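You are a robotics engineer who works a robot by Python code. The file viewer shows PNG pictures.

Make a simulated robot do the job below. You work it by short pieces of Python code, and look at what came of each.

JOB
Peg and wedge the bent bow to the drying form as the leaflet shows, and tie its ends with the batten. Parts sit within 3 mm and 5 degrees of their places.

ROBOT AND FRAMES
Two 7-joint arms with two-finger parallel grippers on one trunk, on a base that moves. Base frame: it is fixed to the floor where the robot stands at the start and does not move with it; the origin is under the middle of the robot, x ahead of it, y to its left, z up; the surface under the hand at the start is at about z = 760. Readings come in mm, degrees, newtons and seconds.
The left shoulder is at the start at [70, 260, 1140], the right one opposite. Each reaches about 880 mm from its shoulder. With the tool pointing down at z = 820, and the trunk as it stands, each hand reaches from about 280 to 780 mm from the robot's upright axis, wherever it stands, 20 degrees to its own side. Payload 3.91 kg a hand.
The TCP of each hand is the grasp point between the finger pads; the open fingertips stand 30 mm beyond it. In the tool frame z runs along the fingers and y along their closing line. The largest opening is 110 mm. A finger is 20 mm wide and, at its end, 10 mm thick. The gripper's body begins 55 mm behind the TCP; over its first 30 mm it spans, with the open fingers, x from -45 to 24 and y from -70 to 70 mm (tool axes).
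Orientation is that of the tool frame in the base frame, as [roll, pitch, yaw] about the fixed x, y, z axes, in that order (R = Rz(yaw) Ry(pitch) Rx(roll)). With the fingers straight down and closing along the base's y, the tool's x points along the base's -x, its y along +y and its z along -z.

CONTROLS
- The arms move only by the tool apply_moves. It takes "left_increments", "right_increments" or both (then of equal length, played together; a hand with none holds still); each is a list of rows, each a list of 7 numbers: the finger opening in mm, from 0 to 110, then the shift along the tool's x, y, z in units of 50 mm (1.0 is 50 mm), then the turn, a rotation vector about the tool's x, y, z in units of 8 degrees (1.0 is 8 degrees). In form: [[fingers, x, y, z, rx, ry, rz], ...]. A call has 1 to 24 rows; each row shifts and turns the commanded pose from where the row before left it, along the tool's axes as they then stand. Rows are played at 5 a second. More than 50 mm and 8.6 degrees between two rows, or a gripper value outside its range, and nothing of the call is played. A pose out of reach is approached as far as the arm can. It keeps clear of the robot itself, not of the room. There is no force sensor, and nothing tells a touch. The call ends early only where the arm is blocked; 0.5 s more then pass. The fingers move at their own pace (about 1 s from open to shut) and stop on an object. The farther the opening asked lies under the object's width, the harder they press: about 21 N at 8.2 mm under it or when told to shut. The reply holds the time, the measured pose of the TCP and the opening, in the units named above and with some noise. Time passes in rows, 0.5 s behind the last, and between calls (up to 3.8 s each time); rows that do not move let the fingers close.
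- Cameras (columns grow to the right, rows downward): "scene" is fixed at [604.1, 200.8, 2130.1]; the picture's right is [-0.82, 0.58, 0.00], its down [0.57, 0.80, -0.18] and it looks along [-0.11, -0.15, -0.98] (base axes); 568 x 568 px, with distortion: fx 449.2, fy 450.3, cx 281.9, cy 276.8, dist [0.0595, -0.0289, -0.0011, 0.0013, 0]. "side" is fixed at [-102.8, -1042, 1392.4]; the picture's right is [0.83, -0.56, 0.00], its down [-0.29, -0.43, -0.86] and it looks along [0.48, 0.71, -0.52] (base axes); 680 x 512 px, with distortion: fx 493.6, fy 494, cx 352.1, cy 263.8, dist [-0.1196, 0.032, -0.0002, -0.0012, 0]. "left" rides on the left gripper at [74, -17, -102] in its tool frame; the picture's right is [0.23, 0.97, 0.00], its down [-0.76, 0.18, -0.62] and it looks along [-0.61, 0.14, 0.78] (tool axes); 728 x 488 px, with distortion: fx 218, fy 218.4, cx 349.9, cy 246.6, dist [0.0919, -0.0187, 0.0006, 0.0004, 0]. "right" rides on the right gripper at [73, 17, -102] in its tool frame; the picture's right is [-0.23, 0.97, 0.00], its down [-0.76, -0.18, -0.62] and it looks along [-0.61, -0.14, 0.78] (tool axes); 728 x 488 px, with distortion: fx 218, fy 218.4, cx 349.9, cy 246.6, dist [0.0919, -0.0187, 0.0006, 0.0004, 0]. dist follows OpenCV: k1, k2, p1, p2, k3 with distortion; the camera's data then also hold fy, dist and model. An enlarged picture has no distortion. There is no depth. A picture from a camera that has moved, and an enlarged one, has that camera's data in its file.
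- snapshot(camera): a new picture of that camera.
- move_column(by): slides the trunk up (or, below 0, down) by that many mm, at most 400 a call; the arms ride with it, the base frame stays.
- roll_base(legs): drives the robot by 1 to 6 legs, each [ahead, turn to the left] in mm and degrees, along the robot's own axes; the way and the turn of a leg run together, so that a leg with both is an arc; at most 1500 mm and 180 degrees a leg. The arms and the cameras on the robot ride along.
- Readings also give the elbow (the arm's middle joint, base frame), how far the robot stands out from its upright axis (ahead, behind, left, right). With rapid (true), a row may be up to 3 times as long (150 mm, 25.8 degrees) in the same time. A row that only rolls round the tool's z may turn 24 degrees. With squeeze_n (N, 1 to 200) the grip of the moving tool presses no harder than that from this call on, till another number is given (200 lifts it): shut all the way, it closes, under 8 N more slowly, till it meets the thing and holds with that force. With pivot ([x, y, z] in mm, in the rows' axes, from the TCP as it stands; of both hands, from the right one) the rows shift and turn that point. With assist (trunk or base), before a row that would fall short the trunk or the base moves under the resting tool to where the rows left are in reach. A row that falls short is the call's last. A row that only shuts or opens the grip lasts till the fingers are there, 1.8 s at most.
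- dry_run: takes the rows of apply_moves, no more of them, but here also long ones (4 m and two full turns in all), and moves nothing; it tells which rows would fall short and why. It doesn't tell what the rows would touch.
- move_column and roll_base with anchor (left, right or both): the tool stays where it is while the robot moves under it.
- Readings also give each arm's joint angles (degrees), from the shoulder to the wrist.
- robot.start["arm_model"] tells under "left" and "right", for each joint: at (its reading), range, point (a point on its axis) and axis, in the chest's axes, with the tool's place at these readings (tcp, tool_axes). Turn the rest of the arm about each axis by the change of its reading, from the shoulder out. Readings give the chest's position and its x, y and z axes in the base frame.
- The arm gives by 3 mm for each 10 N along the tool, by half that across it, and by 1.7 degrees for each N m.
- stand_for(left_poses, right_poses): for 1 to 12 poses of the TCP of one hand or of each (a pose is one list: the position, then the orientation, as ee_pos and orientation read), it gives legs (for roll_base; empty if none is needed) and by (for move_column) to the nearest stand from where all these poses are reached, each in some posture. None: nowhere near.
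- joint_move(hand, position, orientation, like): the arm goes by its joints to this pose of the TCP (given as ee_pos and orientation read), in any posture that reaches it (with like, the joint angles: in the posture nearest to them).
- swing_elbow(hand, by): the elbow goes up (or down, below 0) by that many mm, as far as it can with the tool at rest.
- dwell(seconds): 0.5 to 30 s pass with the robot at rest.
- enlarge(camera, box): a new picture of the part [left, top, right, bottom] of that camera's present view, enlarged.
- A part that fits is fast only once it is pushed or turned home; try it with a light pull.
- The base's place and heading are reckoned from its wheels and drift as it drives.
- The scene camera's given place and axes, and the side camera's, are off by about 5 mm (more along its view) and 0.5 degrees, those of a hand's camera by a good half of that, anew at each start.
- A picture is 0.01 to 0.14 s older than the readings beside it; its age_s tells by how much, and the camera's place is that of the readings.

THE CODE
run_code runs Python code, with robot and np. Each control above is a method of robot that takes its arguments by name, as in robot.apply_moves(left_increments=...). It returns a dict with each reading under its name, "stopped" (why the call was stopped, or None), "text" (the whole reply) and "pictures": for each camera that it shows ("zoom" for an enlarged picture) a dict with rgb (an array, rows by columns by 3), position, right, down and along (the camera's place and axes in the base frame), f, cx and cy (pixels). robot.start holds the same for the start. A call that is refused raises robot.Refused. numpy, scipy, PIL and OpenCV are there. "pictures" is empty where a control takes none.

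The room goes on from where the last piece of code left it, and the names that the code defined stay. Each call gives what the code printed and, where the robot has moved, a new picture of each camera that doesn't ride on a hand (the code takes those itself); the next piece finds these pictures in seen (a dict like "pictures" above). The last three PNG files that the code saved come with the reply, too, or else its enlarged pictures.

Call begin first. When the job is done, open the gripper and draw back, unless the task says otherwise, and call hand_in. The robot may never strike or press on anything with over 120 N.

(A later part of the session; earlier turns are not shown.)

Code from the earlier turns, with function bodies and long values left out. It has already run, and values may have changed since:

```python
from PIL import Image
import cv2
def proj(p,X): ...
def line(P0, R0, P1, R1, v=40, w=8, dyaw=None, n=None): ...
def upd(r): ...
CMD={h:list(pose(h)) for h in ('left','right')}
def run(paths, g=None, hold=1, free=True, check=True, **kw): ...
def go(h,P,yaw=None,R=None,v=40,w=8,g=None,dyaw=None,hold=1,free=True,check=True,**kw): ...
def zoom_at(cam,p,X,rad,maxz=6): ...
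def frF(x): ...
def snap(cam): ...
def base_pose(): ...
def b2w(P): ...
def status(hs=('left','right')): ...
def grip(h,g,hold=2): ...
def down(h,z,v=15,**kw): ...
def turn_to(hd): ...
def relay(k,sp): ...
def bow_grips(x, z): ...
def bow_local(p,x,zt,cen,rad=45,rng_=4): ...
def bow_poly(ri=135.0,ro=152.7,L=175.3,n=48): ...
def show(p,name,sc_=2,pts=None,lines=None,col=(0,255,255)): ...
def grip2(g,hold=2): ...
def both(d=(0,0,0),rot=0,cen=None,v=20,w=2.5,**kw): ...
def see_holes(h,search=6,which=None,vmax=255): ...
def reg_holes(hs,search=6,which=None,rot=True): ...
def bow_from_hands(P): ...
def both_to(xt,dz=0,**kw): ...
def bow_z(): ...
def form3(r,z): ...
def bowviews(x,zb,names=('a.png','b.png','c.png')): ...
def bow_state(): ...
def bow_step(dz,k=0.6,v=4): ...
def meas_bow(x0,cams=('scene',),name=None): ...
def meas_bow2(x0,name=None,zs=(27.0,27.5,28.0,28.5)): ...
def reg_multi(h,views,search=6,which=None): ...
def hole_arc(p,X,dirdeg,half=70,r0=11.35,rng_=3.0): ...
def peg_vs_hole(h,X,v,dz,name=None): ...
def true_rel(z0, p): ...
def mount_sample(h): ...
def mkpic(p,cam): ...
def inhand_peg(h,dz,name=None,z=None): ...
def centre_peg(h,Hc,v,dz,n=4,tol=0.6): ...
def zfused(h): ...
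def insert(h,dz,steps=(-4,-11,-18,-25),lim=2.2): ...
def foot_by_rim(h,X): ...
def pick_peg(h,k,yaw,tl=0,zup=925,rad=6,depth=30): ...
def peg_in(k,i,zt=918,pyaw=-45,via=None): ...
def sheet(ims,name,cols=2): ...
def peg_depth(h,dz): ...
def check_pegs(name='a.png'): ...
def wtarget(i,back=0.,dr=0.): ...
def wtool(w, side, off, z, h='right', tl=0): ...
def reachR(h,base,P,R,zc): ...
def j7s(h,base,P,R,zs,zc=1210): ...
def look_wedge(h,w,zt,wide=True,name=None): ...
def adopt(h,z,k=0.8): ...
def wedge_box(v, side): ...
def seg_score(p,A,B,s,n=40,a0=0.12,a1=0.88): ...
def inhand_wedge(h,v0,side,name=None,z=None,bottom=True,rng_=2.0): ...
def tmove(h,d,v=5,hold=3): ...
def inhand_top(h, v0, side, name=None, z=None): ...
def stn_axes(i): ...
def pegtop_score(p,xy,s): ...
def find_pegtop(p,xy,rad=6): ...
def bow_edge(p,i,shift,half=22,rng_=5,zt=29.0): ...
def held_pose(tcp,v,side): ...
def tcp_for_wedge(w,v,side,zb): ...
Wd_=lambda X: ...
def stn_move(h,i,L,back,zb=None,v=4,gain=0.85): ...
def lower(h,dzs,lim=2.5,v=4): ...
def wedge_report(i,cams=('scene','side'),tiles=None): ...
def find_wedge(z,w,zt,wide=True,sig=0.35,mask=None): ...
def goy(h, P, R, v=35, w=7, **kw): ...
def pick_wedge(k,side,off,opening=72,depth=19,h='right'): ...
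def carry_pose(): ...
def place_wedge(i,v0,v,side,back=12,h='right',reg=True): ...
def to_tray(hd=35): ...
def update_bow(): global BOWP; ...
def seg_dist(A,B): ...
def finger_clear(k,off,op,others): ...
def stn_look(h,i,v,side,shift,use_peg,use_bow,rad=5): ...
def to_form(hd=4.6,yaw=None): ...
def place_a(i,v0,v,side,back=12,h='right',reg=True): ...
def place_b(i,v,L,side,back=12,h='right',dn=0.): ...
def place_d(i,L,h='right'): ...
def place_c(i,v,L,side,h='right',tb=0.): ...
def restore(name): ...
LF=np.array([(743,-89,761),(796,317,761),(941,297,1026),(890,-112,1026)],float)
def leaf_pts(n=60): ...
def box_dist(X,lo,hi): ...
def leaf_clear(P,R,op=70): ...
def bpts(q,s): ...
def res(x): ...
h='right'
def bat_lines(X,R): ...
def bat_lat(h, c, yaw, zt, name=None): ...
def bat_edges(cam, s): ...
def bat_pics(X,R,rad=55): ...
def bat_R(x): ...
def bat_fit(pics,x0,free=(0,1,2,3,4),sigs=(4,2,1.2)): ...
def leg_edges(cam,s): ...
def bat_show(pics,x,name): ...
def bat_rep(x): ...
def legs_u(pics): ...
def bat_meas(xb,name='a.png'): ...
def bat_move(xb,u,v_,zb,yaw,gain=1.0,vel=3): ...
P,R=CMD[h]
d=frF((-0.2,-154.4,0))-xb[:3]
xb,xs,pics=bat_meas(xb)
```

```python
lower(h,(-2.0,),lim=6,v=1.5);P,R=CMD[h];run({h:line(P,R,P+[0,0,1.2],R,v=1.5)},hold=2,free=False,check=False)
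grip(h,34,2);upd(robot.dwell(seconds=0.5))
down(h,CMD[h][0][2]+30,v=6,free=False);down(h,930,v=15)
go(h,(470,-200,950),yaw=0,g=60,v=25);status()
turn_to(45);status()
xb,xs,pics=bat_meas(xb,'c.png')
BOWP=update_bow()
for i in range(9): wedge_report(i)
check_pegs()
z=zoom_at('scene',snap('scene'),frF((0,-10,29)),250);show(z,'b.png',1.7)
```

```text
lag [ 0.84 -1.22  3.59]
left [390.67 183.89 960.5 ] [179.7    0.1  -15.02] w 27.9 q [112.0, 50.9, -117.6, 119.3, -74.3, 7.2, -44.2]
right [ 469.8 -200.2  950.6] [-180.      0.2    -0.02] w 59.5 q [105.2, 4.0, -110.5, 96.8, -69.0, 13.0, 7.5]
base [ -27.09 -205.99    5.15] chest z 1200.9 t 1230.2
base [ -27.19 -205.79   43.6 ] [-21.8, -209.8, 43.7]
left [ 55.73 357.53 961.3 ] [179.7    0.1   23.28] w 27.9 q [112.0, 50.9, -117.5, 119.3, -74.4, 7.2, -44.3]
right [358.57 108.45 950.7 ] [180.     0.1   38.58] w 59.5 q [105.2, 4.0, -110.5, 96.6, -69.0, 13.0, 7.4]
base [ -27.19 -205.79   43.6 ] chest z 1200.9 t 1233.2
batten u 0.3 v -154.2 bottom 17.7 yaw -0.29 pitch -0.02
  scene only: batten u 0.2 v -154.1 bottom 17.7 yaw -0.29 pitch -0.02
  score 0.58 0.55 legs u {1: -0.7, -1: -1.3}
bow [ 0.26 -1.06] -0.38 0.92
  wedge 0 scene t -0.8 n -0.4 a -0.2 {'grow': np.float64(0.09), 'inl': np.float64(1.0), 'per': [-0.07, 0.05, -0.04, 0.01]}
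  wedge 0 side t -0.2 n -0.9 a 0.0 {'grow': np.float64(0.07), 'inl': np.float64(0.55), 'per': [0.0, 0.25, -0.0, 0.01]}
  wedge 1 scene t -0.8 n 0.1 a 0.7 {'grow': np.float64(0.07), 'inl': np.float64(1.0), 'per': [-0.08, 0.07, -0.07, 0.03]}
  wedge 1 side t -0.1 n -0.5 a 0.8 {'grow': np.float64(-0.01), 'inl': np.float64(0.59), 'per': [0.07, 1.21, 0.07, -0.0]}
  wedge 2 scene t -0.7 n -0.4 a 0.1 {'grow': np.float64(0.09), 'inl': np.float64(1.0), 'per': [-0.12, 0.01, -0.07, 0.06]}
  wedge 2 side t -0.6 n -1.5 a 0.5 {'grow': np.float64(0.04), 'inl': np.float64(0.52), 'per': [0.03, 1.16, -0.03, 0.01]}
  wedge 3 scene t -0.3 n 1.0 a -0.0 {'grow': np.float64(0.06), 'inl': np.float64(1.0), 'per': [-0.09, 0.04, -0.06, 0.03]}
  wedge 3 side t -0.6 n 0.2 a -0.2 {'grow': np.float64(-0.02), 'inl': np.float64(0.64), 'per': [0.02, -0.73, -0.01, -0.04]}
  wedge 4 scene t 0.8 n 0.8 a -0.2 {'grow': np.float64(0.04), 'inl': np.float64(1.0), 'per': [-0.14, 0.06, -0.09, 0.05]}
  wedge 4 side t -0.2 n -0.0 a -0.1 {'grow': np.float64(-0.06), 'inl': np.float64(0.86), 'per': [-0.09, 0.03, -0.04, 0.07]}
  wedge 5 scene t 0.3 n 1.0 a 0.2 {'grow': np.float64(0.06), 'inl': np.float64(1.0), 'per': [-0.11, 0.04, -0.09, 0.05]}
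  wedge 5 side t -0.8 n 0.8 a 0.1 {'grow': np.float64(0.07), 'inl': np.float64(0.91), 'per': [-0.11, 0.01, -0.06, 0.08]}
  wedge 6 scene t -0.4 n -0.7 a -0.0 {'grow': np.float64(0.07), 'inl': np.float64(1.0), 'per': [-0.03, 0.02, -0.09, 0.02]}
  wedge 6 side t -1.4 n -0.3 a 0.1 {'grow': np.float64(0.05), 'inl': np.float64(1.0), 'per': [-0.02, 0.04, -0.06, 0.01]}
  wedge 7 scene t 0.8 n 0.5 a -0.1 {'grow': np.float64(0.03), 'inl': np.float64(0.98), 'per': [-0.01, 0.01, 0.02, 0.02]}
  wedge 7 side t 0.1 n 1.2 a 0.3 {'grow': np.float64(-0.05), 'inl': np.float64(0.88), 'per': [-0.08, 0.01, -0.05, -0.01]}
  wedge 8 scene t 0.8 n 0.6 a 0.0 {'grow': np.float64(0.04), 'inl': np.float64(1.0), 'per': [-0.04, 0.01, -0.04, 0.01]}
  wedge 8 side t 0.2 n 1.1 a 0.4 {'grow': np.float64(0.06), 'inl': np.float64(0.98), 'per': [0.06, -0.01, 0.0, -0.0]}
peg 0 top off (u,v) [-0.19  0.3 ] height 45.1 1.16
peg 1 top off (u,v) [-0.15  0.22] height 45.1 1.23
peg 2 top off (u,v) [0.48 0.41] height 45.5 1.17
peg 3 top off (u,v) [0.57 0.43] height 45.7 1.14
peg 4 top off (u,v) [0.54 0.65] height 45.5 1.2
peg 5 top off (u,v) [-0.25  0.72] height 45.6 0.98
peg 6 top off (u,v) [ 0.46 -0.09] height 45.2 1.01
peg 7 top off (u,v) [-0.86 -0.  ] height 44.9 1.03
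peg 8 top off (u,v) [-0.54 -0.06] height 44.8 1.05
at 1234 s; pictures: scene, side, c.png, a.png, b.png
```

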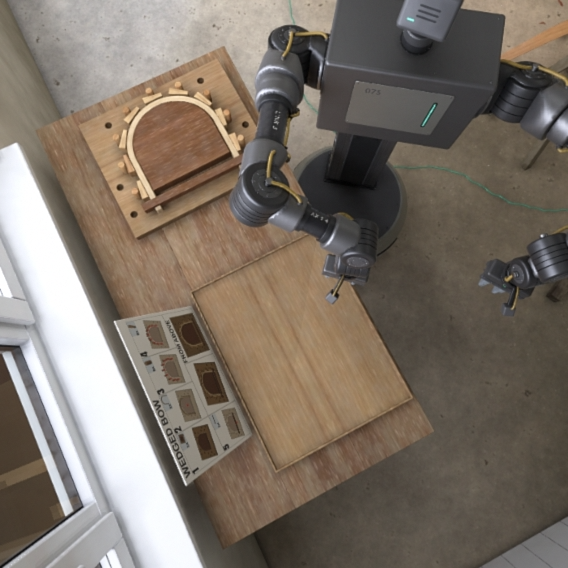

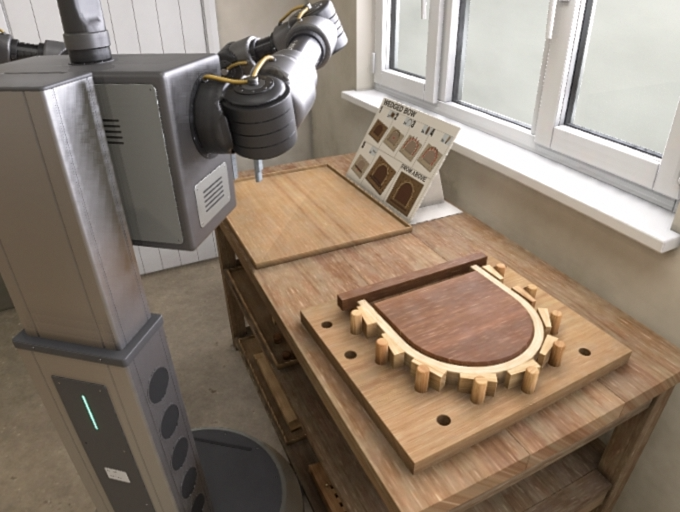

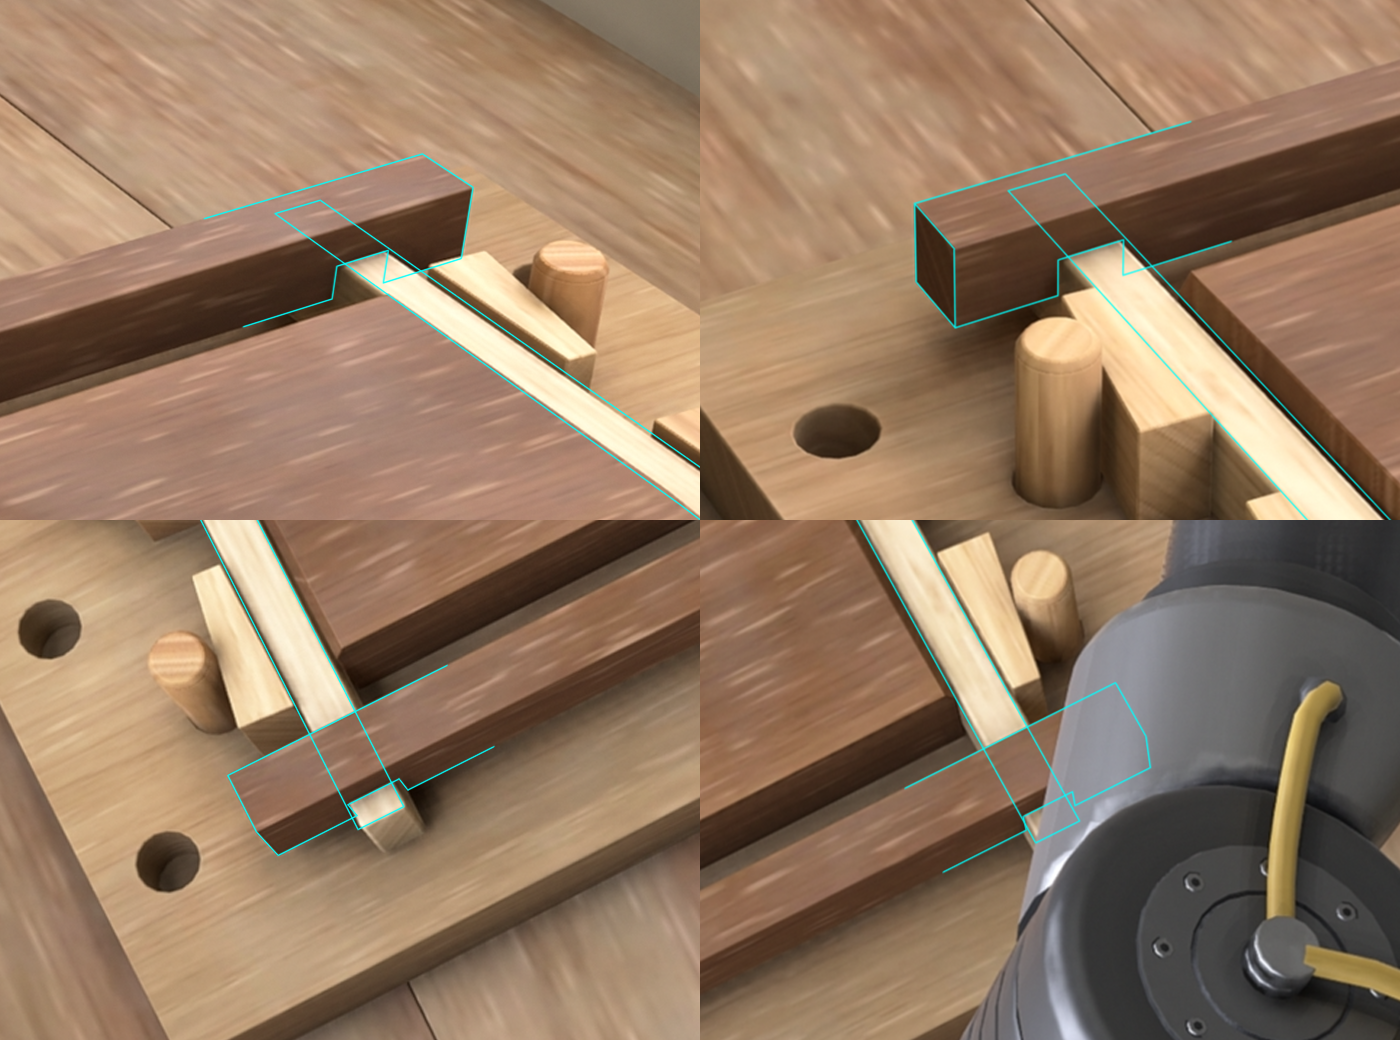

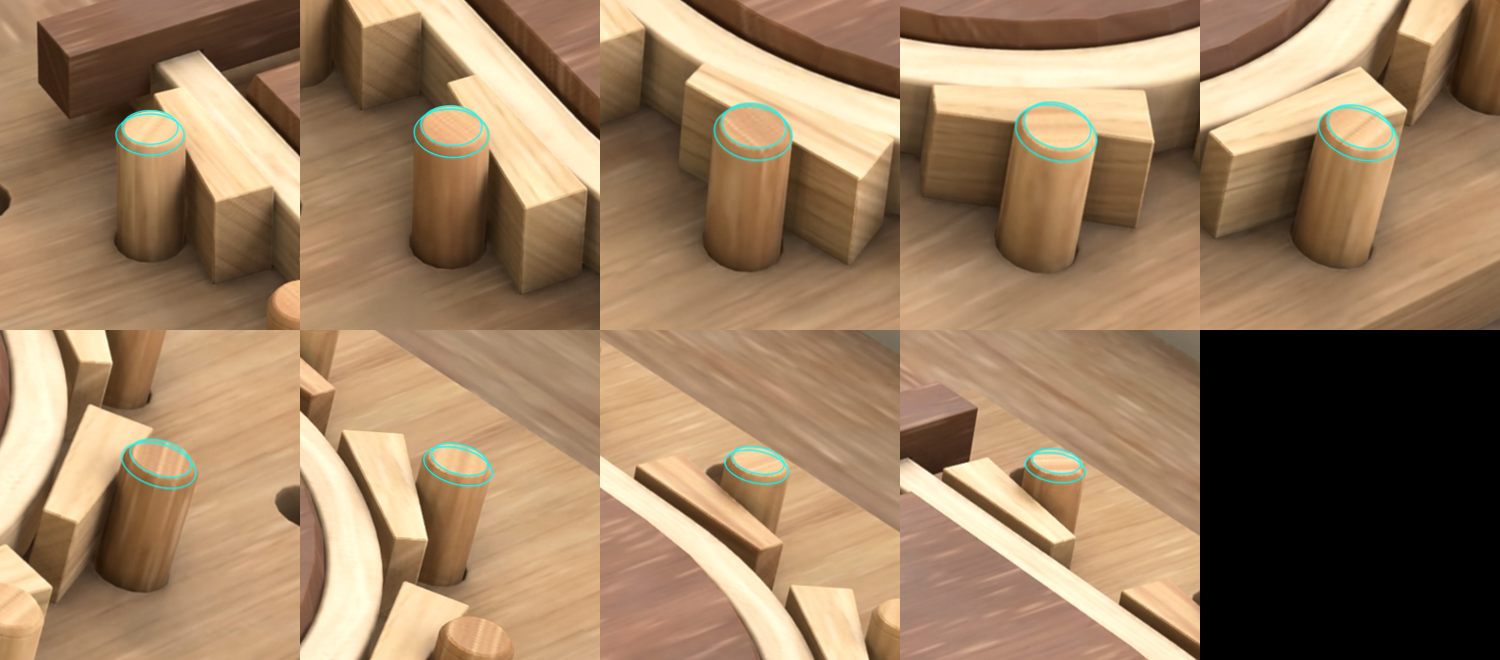

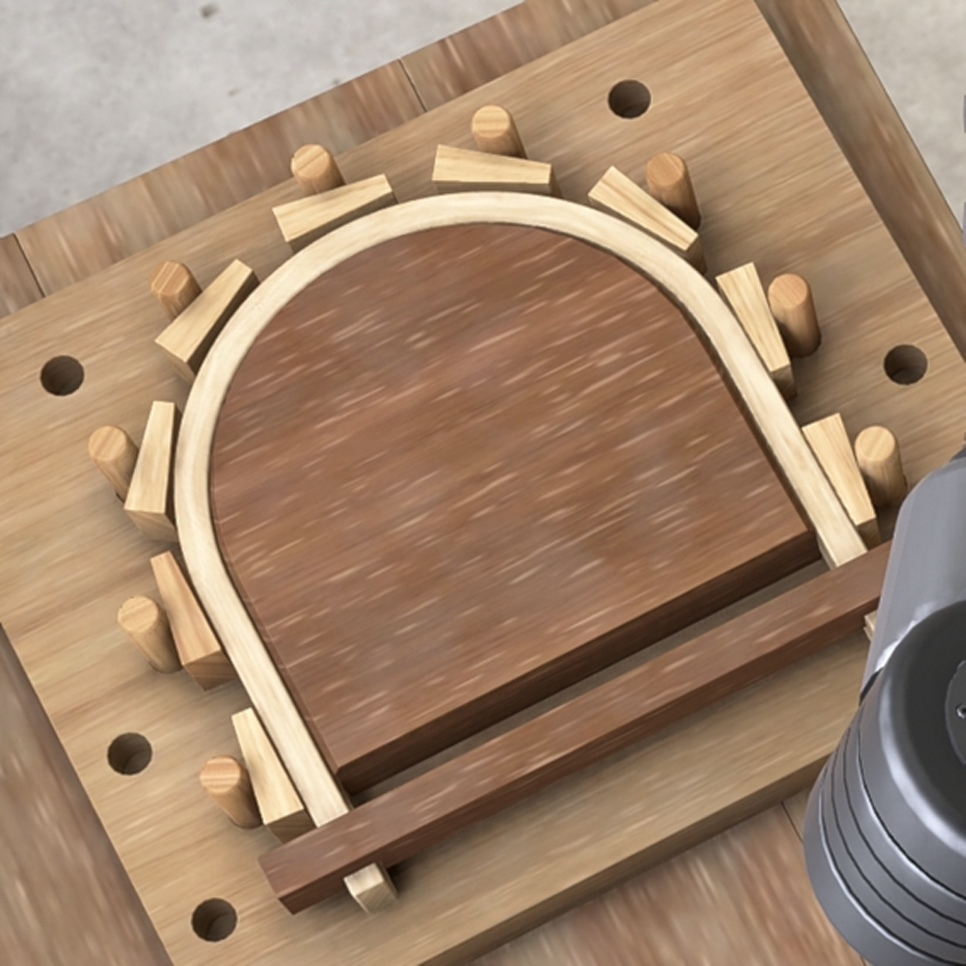

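```python
go(h,b2w((470,-300,960)),yaw=base_pose()[2],v=25);turn_to(50);grip('left',70,2)
sc=snap('scene')
# leaflet's top view, rectified on the leaflet's plane
eu=(LF[0]-LF[1]);eu/=np.linalg.norm(eu);ev=LF[3]-LF[0];ev-=eu*(ev@eu);ev/=np.linalg.norm(ev)
zl=zoom_at('scene',sc,LF[0]-eu*70+ev*75,85)
a_,b_=np.meshgrid(np.linspace(-140,0,760),np.linspace(145,5,760));X=LF[0]+a_[...,None]*eu+b_[...,None]*ev
uv=proj(zl,X.reshape(-1,3)).reshape(760,760,2).astype(np.float32);A=cv2.remap(zl['rgb'],uv[...,0],uv[...,1],cv2.INTER_CUBIC)
A=np.clip(255*(A/255.)**0.7,0,255).astype(np.uint8)
zf=zoom_at('scene',sc,frF((0,0,29)),330)
a_,b_=np.meshgrid(np.linspace(-270,270,760),np.linspace(270,-270,760));X=np.array([frF((u,v_,32)) for u,v_ in ((0,0),(1,0),(0,1))]);X=X[0]+a_[...,None]*(X[1]-X[0])+b_[...,None]*(X[2]-X[0])
uv=proj(zf,X.reshape(-1,3)).reshape(760,760,2).astype(np.float32);B=cv2.remap(zf['rgb'],uv[...,0],uv[...,1],cv2.INTER_CUBIC)
Image.fromarray(np.hstack([A,B])).save('a.png');status()
```

```text
base [ -27.59 -205.89   49.94] [-22.7, -208.6, 50.1]
left [ -5.69 365.04 959.7 ] [179.7    0.    29.68] w 69.7 q [112.0, 50.9, -117.5, 119.1, -74.4, 7.3, -44.4]
right [502.98 -38.75 959.8 ] [-179.9     0.1    49.98] w 59.5 q [111.8, 41.7, -118.8, 117.0, -70.3, 8.2, -17.3]
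base [ -27.39 -205.99   49.94] chest z 1200.7 t 1240.3
at 1240 s; pictures: scene, side, a.png
```

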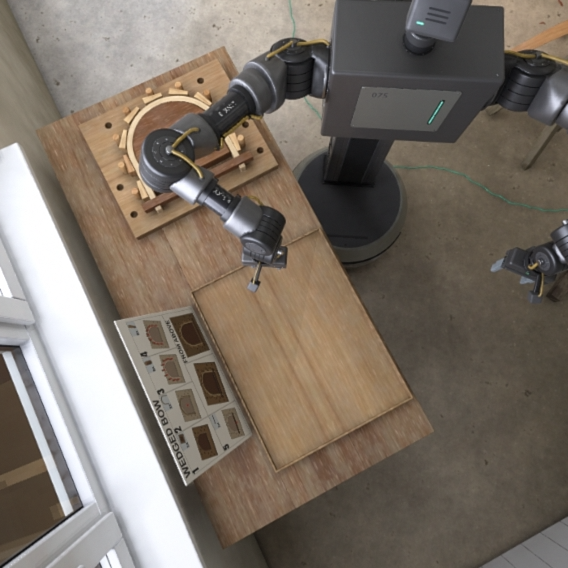

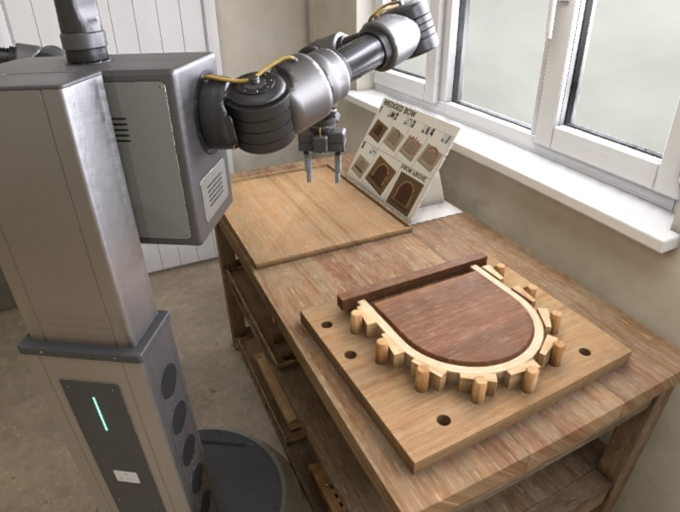

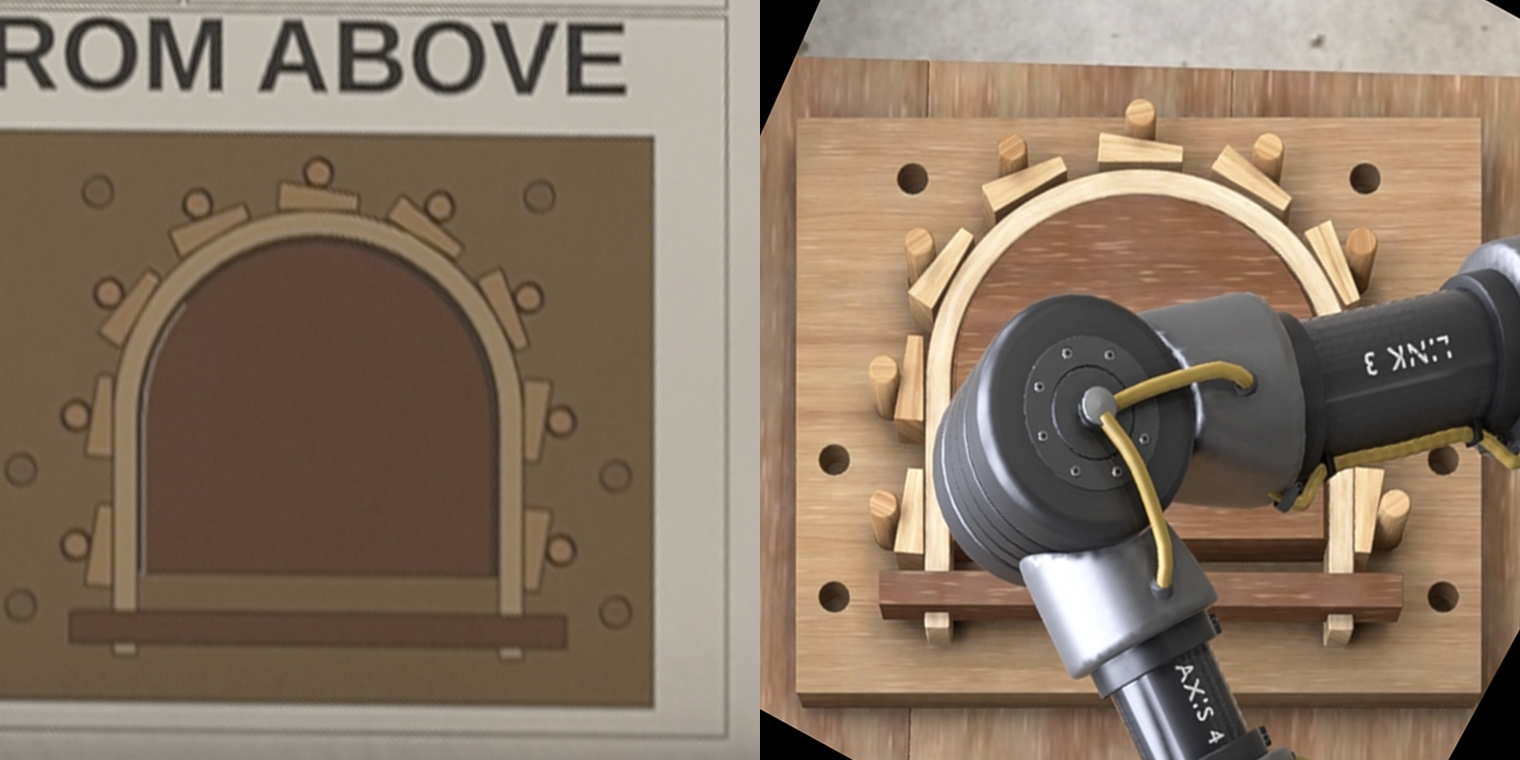

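```python
go(h,b2w((560,-60,980)),yaw=base_pose()[2],g=80,v=25);upd(robot.dwell(seconds=5));status()
xb,xs,pics=bat_meas(xb,'c.png');BOWP=update_bow()
z=zoom_at('scene',snap('scene'),frF((0,-10,29)),270);show(z,'a.png',1.7)
z=zoom_at('side',snap('side'),frF((0,-10,29)),290);show(z,'b.png',1.6)
```

```text
left [ -5.79 365.04 959.7 ] [179.7    0.    29.68] w 69.7 q [112.0, 50.9, -117.5, 119.2, -74.5, 7.4, -44.4]
right [379.37 184.98 980.2 ] [180.     0.1   49.88] w 79.6 q [107.3, 4.0, -112.3, 82.0, -71.5, 20.0, -12.1]
base [ -26.59 -205.29   49.94] chest z 1200.7 t 1248.3
batten u 0.2 v -154.2 bottom 17.7 yaw -0.30 pitch -0.03
  scene only: batten u 0.2 v -154.2 bottom 17.7 yaw -0.32 pitch -0.03
  score 0.67 0.73 legs u {1: -0.7, -1: -1.2}
bow [ 0.26 -1.06] -0.38 0.92
at 1249 s; pictures: scene, side, c.png, a.png, b.png
```

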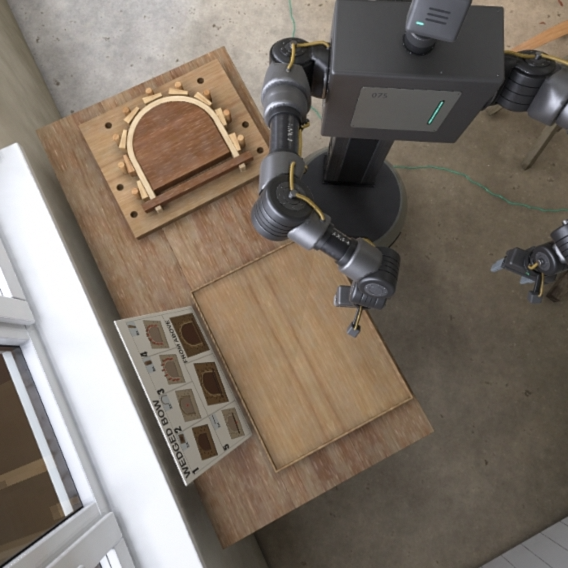

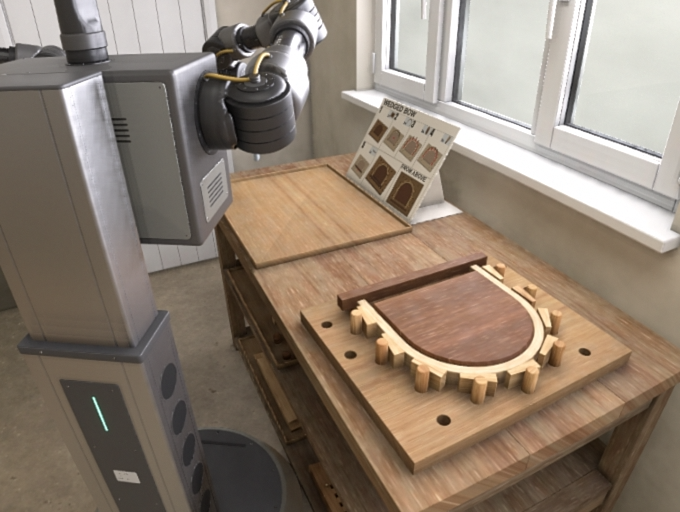

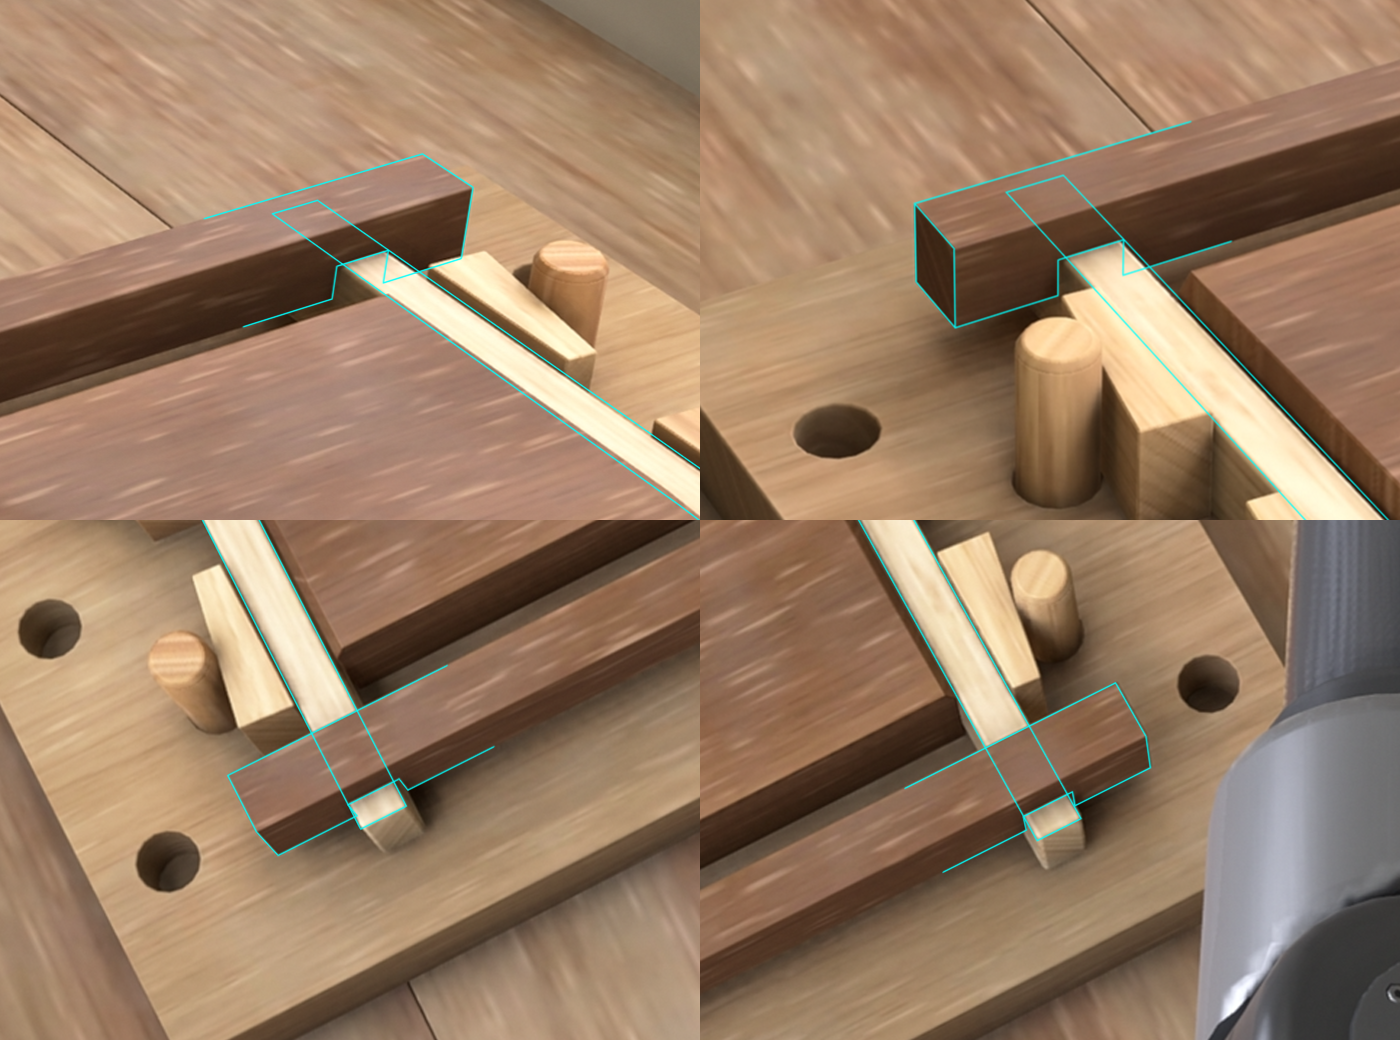

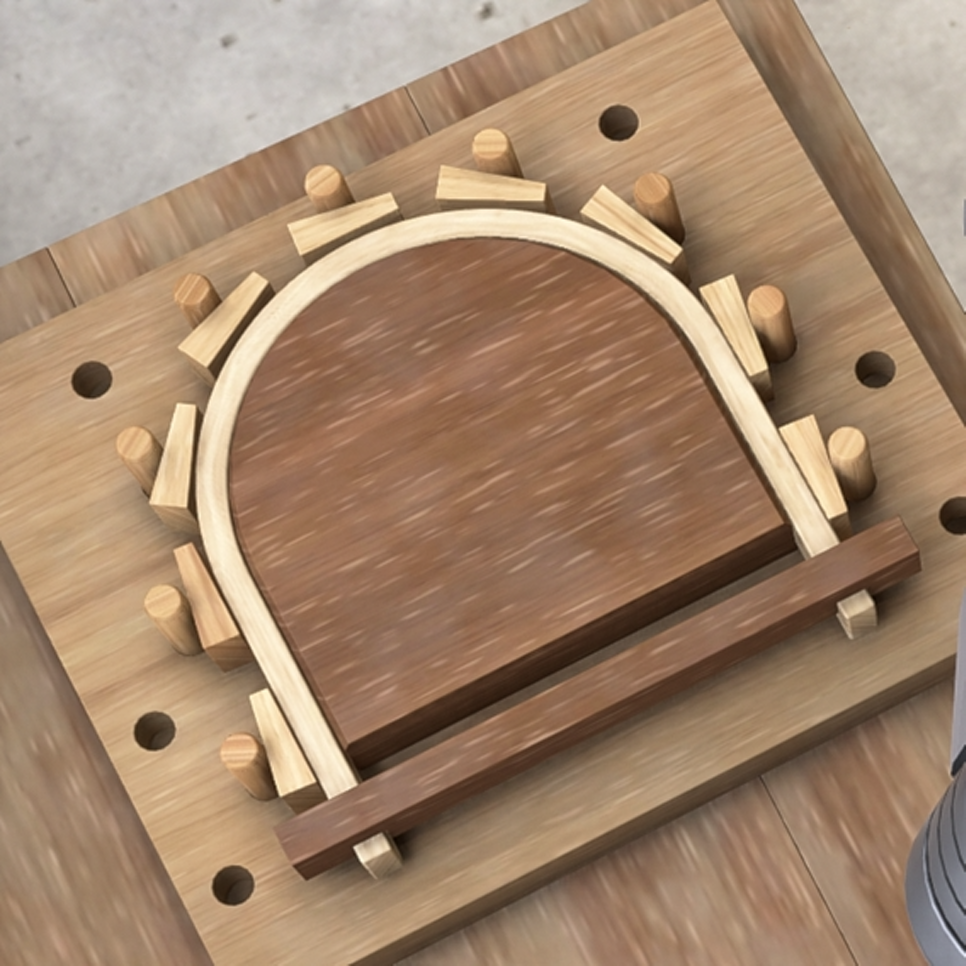

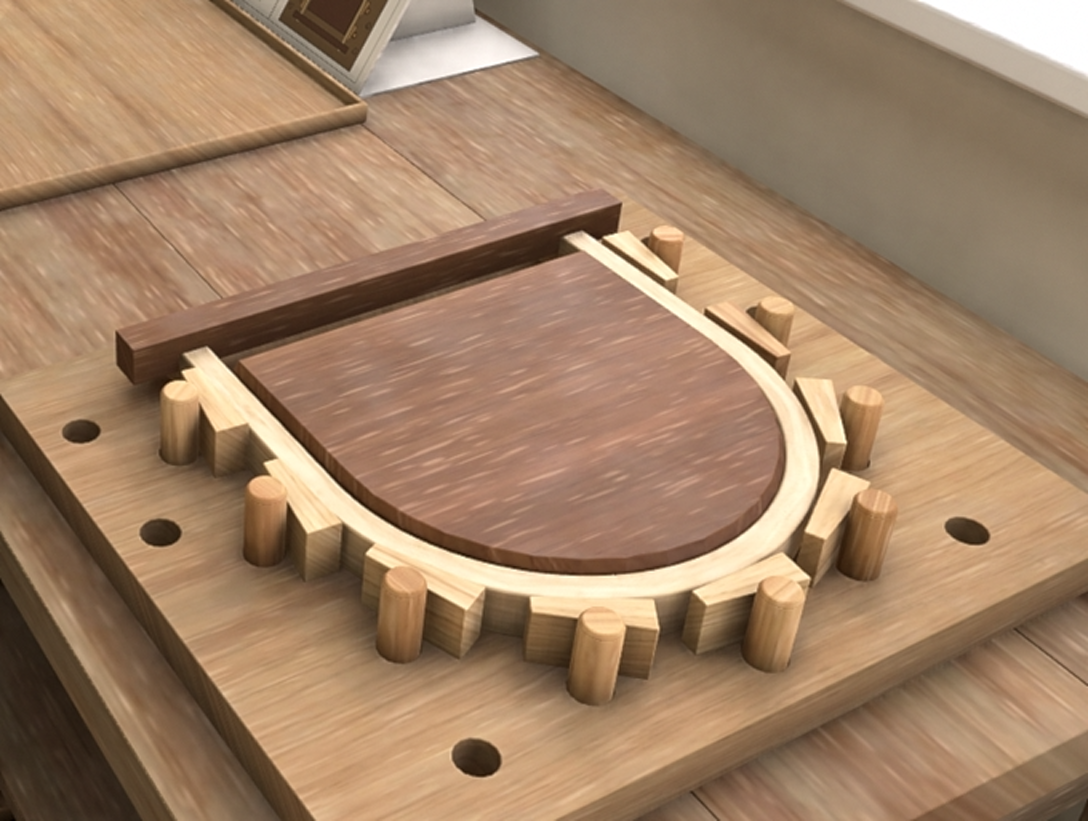

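Request:
hand_in()

```text
Handed in.
```

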